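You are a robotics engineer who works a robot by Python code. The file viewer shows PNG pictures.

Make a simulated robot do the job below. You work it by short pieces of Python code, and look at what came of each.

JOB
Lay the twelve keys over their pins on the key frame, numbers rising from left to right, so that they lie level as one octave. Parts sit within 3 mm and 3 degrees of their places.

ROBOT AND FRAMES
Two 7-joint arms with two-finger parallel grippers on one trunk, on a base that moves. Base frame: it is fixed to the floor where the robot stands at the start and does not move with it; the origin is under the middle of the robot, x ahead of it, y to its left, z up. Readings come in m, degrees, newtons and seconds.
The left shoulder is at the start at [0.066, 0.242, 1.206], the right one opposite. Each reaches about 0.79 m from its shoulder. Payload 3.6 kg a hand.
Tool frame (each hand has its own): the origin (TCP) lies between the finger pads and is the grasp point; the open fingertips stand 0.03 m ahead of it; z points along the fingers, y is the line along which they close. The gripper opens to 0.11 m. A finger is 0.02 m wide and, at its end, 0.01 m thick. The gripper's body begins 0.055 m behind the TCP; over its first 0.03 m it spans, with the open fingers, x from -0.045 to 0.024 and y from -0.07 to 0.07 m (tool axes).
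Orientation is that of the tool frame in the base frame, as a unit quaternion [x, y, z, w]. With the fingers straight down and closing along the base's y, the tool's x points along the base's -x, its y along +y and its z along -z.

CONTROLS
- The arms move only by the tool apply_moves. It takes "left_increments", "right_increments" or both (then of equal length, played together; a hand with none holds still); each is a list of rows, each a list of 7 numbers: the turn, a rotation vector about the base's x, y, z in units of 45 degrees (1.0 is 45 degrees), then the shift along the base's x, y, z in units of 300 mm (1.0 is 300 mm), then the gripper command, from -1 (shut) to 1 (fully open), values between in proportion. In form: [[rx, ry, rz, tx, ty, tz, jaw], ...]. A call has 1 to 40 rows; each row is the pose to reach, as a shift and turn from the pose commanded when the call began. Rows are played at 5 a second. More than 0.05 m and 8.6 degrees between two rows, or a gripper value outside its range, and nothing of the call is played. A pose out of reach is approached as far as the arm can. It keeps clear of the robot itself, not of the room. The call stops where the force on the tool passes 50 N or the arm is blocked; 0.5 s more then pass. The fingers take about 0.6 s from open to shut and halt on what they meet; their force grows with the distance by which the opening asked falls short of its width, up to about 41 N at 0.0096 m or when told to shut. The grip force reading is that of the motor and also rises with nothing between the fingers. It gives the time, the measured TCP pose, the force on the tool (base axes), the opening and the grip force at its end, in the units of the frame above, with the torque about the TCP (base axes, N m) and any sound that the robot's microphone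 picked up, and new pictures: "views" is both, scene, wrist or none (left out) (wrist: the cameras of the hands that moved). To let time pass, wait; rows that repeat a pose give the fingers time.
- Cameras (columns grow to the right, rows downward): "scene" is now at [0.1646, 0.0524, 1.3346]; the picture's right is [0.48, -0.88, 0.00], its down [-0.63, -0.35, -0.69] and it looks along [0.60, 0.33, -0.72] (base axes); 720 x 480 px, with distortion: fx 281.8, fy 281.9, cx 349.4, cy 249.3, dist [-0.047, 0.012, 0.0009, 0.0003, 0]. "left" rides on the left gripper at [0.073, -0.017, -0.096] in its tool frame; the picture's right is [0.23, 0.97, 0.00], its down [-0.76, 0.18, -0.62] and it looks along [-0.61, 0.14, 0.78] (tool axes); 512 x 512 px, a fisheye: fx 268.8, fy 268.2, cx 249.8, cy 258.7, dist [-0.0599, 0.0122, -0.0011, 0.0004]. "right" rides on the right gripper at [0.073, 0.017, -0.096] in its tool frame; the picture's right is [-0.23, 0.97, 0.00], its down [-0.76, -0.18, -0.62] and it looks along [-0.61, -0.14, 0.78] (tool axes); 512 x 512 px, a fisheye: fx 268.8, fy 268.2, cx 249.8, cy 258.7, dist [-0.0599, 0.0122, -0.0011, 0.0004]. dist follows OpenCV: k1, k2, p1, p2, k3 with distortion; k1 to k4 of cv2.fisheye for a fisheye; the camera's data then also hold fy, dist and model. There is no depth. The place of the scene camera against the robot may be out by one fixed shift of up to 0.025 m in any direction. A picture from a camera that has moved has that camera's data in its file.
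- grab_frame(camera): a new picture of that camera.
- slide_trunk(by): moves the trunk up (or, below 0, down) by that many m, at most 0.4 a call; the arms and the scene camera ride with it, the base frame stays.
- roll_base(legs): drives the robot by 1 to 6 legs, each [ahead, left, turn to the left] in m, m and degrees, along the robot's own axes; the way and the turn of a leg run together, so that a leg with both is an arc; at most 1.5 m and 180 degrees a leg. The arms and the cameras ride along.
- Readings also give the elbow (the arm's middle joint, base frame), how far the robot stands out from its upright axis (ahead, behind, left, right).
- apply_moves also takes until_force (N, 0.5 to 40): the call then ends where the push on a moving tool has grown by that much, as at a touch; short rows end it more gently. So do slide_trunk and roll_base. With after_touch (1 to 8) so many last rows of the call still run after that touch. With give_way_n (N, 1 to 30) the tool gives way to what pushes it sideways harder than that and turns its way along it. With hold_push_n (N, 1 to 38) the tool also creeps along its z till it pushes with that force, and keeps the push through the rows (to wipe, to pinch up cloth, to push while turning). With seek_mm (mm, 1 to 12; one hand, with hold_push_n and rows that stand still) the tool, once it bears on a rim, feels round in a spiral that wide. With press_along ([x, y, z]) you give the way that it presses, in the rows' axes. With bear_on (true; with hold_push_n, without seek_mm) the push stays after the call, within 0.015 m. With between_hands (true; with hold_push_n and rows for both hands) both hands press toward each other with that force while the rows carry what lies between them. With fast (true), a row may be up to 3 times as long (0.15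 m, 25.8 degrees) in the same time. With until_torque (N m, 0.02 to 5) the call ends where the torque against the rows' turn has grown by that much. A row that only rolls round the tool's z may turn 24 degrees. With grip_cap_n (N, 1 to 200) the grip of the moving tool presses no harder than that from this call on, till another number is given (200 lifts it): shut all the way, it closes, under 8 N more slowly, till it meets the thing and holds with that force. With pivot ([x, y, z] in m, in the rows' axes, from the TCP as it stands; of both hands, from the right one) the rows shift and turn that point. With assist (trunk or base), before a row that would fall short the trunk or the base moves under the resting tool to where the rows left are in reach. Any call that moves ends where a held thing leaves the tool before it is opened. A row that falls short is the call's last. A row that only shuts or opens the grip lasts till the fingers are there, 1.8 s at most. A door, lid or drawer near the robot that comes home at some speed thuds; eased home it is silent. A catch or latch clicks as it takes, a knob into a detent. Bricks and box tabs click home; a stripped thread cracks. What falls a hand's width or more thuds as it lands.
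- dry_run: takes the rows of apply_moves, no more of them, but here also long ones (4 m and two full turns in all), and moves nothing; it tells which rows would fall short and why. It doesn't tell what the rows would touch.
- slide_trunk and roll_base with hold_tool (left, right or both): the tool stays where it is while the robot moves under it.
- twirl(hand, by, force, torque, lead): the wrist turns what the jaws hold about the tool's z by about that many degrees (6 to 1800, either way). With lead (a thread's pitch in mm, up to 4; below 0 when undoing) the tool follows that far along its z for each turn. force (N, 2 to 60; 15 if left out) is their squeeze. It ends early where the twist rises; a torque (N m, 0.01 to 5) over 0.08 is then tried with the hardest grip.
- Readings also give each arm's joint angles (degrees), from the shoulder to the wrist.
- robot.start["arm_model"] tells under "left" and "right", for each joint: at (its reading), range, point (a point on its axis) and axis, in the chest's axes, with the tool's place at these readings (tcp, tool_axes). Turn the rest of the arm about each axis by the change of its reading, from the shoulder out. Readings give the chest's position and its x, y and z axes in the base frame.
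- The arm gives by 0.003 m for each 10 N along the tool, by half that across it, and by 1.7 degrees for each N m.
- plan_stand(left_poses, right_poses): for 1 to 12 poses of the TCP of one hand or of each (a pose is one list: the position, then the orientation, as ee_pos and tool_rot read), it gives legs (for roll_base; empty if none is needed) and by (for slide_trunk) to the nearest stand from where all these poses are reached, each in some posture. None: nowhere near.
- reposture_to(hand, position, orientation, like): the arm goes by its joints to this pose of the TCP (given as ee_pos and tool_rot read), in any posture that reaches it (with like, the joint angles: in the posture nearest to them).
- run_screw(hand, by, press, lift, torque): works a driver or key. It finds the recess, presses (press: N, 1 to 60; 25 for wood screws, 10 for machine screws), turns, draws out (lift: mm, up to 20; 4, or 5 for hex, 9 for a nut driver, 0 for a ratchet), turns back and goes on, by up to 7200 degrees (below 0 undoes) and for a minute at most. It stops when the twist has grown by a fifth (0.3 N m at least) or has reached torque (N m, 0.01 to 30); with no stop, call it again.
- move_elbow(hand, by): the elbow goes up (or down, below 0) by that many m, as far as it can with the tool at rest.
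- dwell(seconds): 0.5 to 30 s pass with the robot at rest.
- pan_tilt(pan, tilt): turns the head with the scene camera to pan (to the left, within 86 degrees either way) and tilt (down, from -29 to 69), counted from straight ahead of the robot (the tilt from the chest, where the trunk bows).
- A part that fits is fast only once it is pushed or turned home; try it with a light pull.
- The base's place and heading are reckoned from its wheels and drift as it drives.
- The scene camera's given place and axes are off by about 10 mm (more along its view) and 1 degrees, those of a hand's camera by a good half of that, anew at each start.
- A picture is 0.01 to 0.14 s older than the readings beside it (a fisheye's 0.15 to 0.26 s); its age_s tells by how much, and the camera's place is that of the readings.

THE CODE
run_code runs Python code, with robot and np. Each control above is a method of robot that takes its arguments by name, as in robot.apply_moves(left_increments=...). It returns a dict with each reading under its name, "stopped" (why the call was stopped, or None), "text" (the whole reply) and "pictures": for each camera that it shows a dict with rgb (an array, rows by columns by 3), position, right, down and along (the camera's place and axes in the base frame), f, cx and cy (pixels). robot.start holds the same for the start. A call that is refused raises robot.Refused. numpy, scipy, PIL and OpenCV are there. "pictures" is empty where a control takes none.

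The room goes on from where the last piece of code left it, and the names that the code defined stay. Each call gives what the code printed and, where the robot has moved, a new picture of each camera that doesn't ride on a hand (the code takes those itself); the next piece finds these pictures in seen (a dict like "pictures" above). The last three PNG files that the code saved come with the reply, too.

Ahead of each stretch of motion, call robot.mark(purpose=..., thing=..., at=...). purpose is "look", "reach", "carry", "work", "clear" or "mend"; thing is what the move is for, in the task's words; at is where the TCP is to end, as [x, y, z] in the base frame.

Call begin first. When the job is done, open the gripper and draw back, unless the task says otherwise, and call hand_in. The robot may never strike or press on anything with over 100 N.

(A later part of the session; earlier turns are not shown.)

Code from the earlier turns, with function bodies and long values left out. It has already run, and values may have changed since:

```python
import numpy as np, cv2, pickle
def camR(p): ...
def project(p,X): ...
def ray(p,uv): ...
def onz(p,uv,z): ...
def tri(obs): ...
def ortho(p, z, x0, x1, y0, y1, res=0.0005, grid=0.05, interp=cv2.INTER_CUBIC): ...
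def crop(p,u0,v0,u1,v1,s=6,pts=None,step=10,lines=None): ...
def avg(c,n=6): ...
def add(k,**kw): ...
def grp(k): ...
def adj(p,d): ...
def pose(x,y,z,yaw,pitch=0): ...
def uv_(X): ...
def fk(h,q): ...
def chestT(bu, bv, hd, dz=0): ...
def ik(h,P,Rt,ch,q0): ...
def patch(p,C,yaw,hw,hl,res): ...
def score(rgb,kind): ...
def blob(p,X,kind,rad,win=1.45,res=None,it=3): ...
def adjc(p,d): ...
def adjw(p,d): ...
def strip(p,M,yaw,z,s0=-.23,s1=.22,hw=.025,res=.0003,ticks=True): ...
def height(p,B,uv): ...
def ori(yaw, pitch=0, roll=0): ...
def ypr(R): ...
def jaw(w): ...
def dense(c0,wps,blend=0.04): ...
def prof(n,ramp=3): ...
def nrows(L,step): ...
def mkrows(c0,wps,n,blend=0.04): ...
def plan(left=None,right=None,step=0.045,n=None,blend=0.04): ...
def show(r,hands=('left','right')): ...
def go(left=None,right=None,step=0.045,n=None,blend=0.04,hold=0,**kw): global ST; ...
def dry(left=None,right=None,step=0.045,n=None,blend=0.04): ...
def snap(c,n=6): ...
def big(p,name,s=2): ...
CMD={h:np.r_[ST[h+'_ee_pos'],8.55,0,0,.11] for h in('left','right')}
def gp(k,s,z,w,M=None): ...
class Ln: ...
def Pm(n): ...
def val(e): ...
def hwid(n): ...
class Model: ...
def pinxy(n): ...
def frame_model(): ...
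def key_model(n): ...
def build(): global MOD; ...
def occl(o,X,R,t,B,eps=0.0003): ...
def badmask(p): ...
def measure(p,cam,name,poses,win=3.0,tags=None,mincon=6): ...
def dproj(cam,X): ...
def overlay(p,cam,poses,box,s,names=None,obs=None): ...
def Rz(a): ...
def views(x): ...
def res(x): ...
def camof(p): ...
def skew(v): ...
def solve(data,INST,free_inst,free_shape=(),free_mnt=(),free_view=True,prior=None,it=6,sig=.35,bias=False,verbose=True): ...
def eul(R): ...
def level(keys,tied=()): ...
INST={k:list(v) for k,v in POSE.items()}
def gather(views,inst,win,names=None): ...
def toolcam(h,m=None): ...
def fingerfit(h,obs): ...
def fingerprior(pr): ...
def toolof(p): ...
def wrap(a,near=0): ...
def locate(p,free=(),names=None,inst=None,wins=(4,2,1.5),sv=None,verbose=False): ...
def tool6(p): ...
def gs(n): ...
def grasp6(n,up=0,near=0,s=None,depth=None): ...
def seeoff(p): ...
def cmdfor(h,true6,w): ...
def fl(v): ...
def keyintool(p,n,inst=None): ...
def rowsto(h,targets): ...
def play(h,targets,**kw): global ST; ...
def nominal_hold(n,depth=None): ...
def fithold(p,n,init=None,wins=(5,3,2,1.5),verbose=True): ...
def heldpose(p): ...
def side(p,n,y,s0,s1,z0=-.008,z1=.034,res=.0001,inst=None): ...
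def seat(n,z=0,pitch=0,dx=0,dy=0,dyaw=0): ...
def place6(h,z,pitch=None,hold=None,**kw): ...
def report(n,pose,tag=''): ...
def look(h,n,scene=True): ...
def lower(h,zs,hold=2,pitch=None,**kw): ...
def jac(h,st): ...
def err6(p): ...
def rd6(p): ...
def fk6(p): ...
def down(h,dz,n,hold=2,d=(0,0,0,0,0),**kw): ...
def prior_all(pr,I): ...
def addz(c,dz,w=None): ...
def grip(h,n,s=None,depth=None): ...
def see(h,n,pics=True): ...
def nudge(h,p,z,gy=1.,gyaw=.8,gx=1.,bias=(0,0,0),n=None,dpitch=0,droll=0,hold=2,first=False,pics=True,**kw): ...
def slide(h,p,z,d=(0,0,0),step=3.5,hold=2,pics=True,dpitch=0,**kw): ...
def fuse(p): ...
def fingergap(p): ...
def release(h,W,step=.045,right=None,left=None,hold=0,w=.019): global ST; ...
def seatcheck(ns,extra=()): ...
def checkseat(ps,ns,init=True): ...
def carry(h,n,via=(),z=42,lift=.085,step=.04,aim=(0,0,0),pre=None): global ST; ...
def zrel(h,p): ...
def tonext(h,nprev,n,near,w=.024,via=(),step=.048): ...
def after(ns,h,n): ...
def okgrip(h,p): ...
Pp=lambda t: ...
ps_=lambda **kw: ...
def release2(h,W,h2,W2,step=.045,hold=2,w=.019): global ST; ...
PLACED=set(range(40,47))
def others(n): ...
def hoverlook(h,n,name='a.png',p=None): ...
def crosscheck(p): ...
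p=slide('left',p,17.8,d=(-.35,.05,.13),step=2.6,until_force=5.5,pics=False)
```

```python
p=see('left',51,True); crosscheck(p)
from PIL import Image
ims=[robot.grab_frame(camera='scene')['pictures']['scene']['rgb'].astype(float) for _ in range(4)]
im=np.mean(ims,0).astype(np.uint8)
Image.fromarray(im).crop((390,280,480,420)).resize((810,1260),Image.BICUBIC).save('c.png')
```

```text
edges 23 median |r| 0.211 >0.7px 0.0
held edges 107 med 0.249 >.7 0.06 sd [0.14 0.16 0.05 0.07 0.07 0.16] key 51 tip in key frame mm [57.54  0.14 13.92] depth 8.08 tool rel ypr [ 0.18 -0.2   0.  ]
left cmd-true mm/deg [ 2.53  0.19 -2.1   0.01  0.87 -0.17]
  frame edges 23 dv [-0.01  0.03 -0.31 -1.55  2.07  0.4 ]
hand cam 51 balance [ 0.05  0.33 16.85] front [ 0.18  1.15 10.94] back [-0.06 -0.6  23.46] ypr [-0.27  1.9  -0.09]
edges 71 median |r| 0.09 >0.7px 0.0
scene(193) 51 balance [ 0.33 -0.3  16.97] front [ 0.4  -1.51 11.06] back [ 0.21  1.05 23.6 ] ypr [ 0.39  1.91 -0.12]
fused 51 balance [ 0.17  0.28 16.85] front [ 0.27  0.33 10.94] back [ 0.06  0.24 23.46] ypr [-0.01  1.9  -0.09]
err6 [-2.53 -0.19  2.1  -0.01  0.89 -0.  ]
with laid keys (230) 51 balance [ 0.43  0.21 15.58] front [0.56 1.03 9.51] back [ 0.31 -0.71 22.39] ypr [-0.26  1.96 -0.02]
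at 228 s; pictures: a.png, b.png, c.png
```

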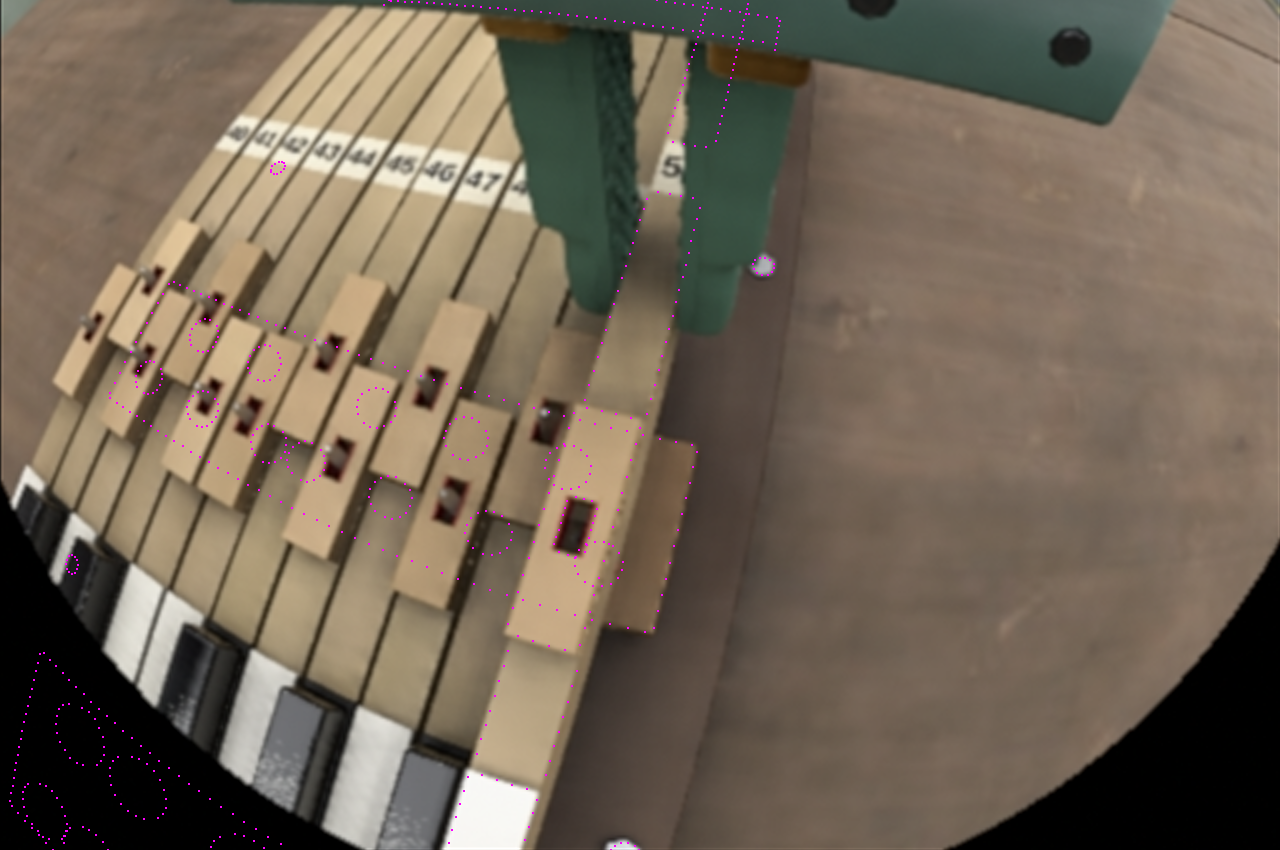

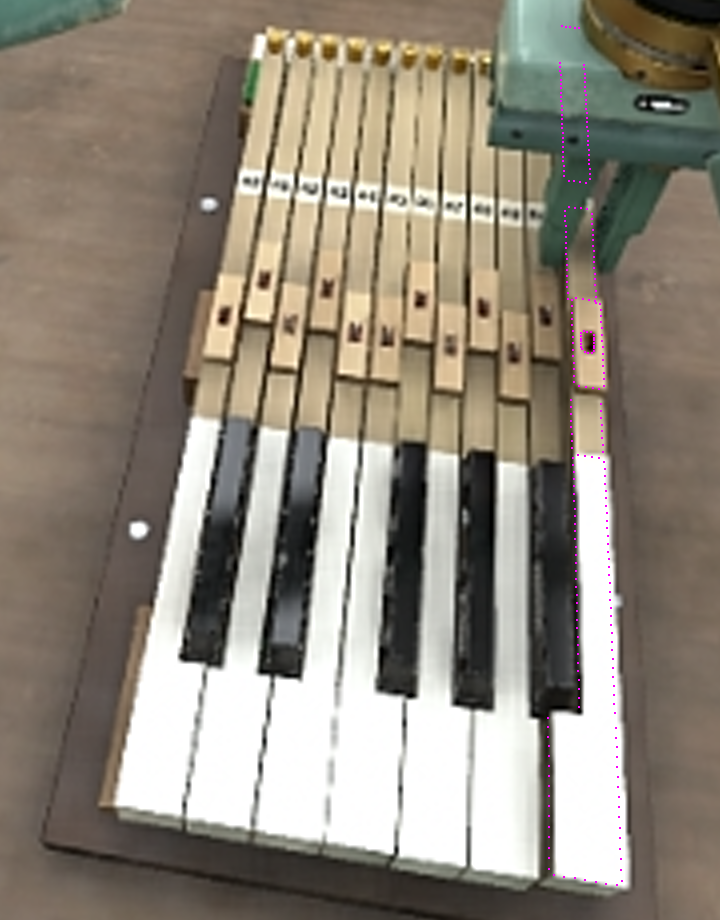

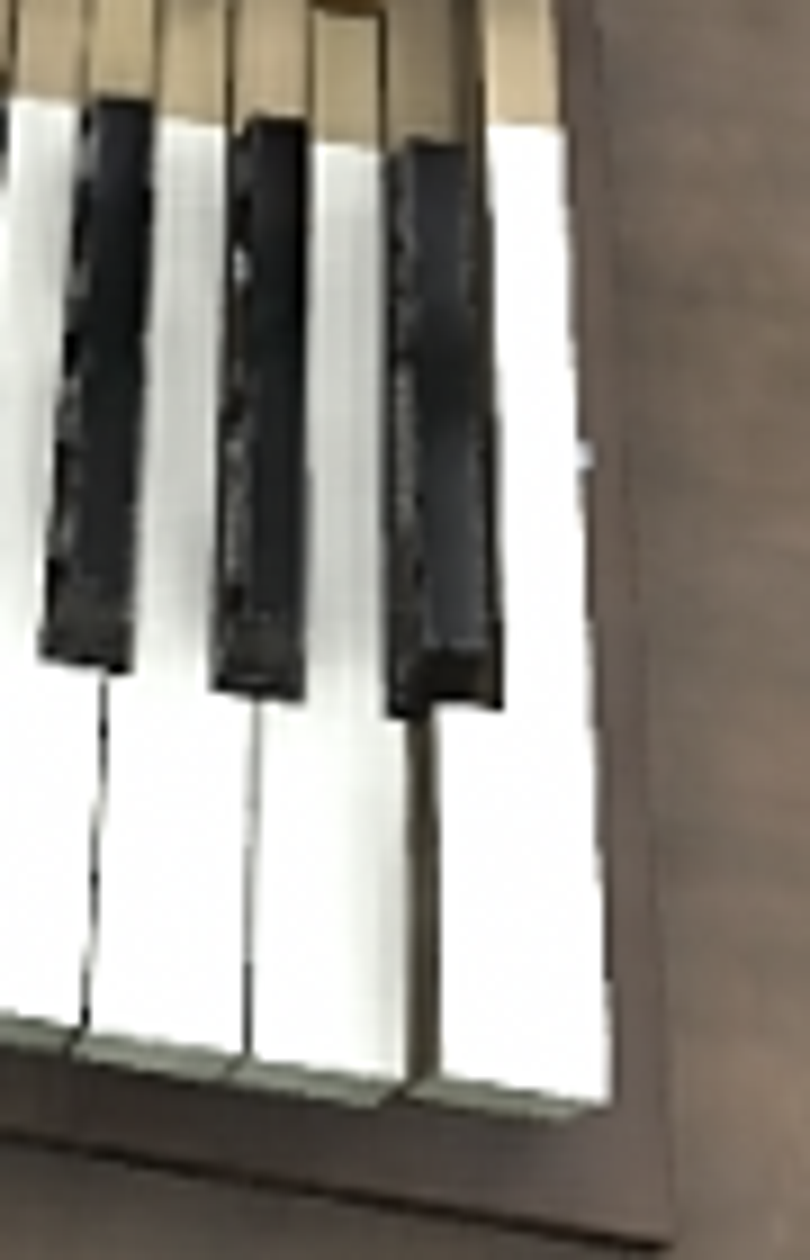

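```python
p=slide('left',p,zrel('left',p)+.6,d=(.05,.2,0.02),step=2.6,until_force=5.5,pics=False); fingergap(p); crosscheck(p)
```

```text
fingertip above seated tops 10.26
t 229.8 stopped None chest [0.2974, -0.0116, 1.2098]
  left pos [0.7846, -0.0059, 0.943] ypr [11.93  1.61 -0.05] cmd [0.7867, -0.0041, 0.9413, 11.6562, 2.5731, -0.2643, 0.0] F [0.4, 2.0, -1.2] T [0.04, -0.02, -0.09] gap 0.0113 grip 41.1 q [87.7, -6.5, -89.1, 56.8, 111.7, -103.5, 99.2]
  > left joints allow a turn about the tool's z of: [270.0, -100.0]
force in frame [ 0.8  1.9 -1.2] torque [ 0.04 -0.03 -0.09]
edges 21 median |r| 0.126 >0.7px 0.0
held edges 106 med 0.266 >.7 0.03 sd [0.14 0.16 0.05 0.07 0.07 0.17] key 51 tip in key frame mm [57.54  0.18 13.93] depth 8.07 tool rel ypr [ 0.22 -0.21  0.02]
left cmd-true mm/deg [ 2.66  0.2  -2.13 -0.07  0.92 -0.17]
  frame edges 21 dv [ 0.01  0.01 -0.08 -0.43  1.95 -0.26]
hand cam 51 balance [-0.07  0.44 10.05] front [0.05 1.1  4.28] back [-0.17 -0.3  16.51] ypr [-0.21  1.86 -0.11]
edges 73 median |r| 0.083 >0.7px 0.0
scene(164) 51 balance [ 0.05 -0.4  10.18] front [ 0.13 -1.21  4.35] back [-0.06  0.5  16.72] ypr [ 0.26  1.88 -0.13]
fused 51 balance [ 0.02  0.35 10.05] front [0.11 0.41 4.28] back [-0.09  0.29 16.51] ypr [-0.02  1.86 -0.11]
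err6 [-2.66 -0.2   2.13 -0.02  0.93  0.08]
fingertip above seated tops 3.44
with laid keys (238) 51 balance [0.07 0.29 9.33] front [0.17 0.59 3.51] back [-0.04 -0.04 15.88] ypr [-0.1   1.89  0.07]
at 230 s; pictures: scene
```

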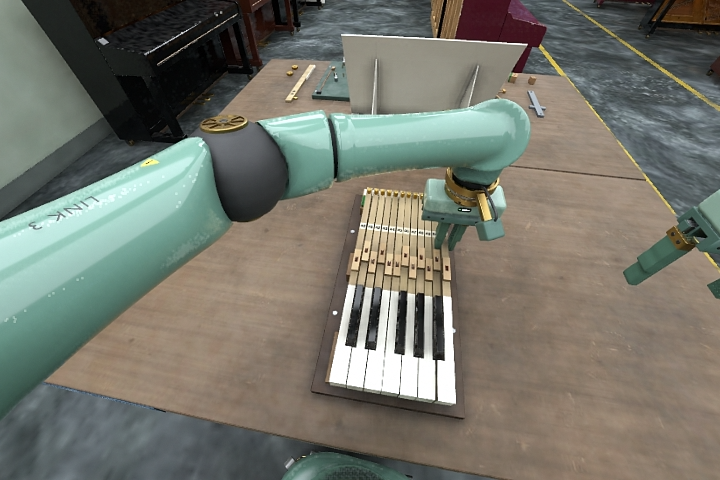

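```python
end=[.64,.33,1.06,8,0,0,.09]
robot.mark(purpose='clear',thing='key 51',at=end[:3])
ok=release('left',[addz(CMD['left'],.05,.021),end],hold=1)
if ok:
    PLACED.add(51); s=seatcheck(list(range(40,52)))
    for k in range(40,52): INST[k]=seat(k)
```

```text
t 233.9 stopped None chest [0.298, -0.0123, 1.2109]
  left pos [0.6377, 0.3286, 1.0615] ypr [ 8.03 -1.05 -0.27] cmd [0.64, 0.33, 1.06, 8.0, 0.0, 0.0, 0.09] F [-0.4, -0.5, -0.1] T [0.02, 0.01, 0.01] gap 0.0897 grip 0.0 q [100.3, 60.6, -85.2, 114.2, 135.6, -119.0, 93.9]
  > left joints allow a turn about the tool's z of: [300.0, -100.0]
edges 84 median |r| 0.118 >0.7px 0.0
seated 40 balance [0.16 0.15 1.09] front [ 0.17 -0.1   0.42] back [0.16 0.44 1.86] ypr [ 0.08  0.22 -0.06]
seated 41 balance [ 0.16 -0.17  0.82] front [0.16 0.42 0.84] back [ 0.16 -0.85  0.8 ] ypr [-0.22 -0.01 -0.01]
seated 42 balance [0.21 0.1  0.63] front [ 0.21 -0.36 -0.29] back [0.2  0.61 1.67] ypr [0.15 0.3  0.03]
seated 43 balance [ 0.12 -0.14  0.79] front [ 0.12 -0.93  0.6 ] back [0.12 0.78 1.  ] ypr [0.3  0.07 0.01]
seated 44 balance [-0.08 -0.01  0.9 ] front [-0.05  0.77  0.41] back [-0.08 -0.88  1.46] ypr [-0.25  0.16  0.01]
seated 45 balance [ 0.16 -0.6   0.96] front [ 0.16 -0.69  0.3 ] back [ 0.16 -0.5   1.7 ] ypr [0.03 0.21 0.06]
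seated 46 balance [0.14 0.38 1.4 ] front [0.14 0.1  1.49] back [0.14 0.71 1.28] ypr [ 0.11 -0.04  0.06]
seated 47 balance [-0.15 -0.68  1.17] front [-0.15 -0.7   0.7 ] back [-0.15 -0.65  1.7 ] ypr [ 0.01  0.15 -0.07]
seated 48 balance [ 0.15 -0.19  1.07] front [0.15 0.12 0.62] back [ 0.15 -0.53  1.59] ypr [-0.11  0.17  0.08]
seated 49 balance [ 0.08 -0.07  0.88] front [ 0.09  0.63 -0.08] back [ 0.07 -0.85  1.98] ypr [-0.23  0.31  0.14]
seated 50 balance [ 0.16 -0.08  1.25] front [ 0.16 -0.42  0.78] back [0.16 0.3  1.8 ] ypr [0.13 0.18 0.11]
seated 51 balance [-0.11 -0.06  1.12] front [-0.11 -0.06  0.5 ] back [-0.11 -0.07  1.83] ypr [-0.    0.2   0.05]
at 234 s; pictures: scene, b.png
```

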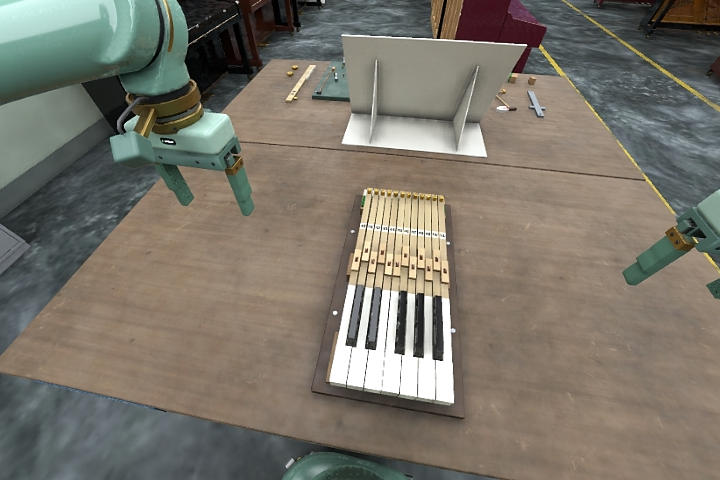

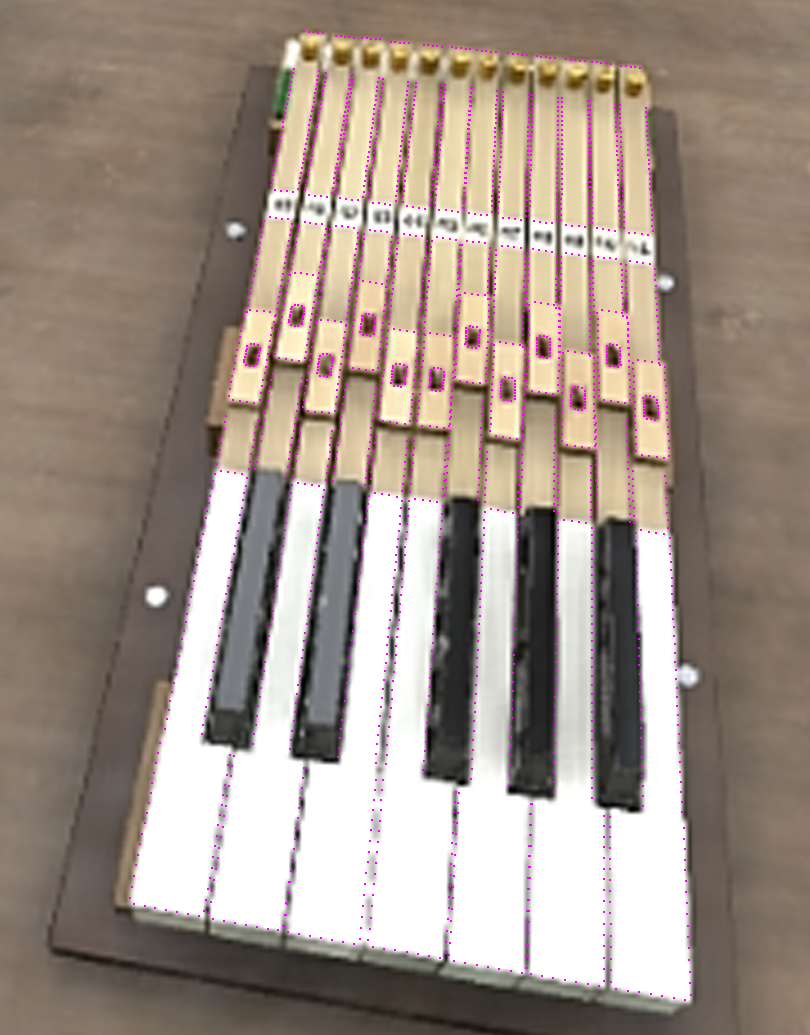

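```python
from PIL import Image
for h,nm in(('left','a.png'),('right','b.png')):
    im=robot.grab_frame(camera=h)['pictures'][h]['rgb']
    Image.fromarray(im).rotate(180).resize((1280,1280),Image.BICUBIC).save(nm)
```

```text
at 234 s; pictures: a.png, b.png
```

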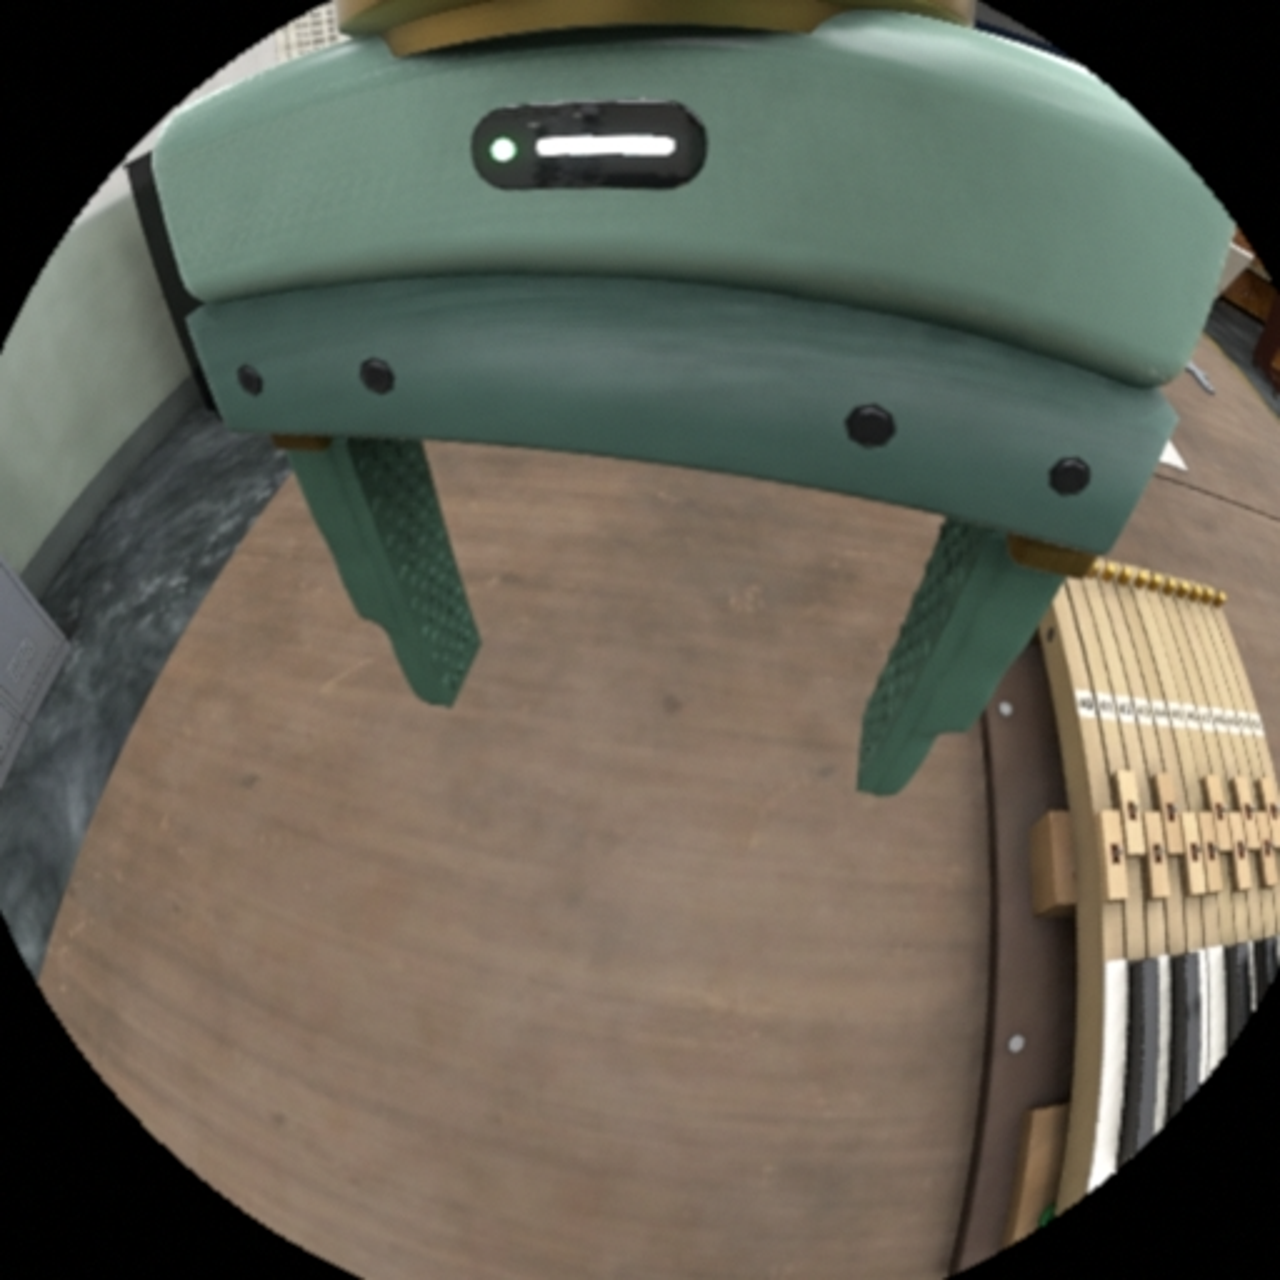

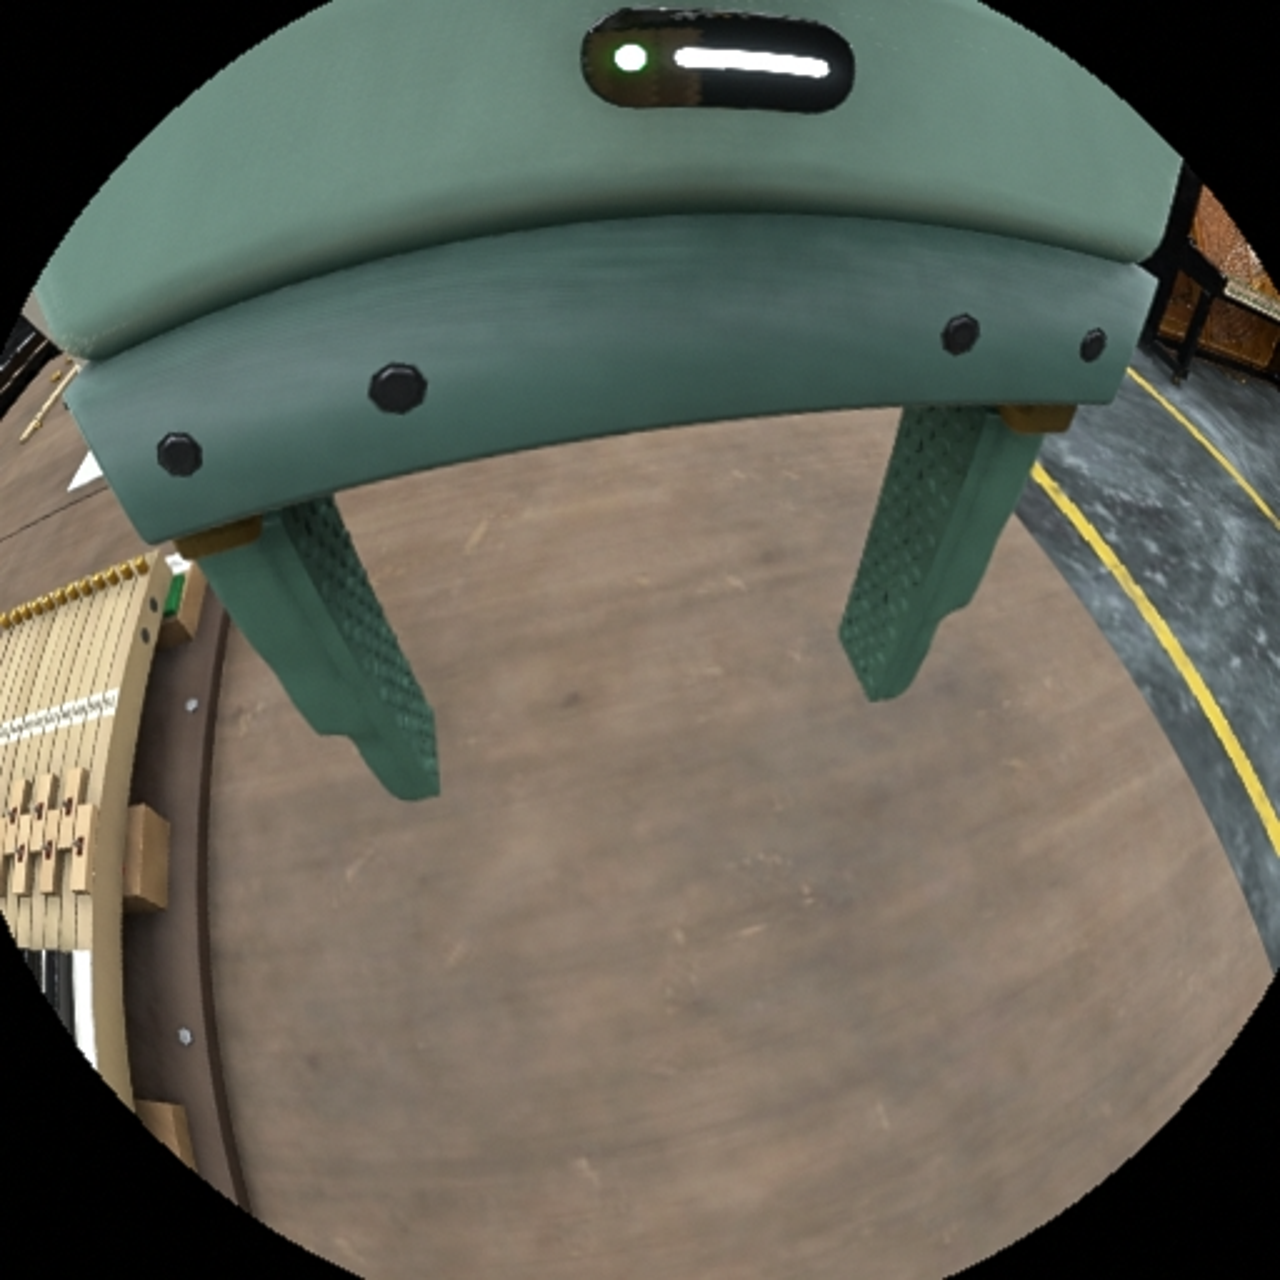

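Request:
hand_in()

```text
Handed in.
```

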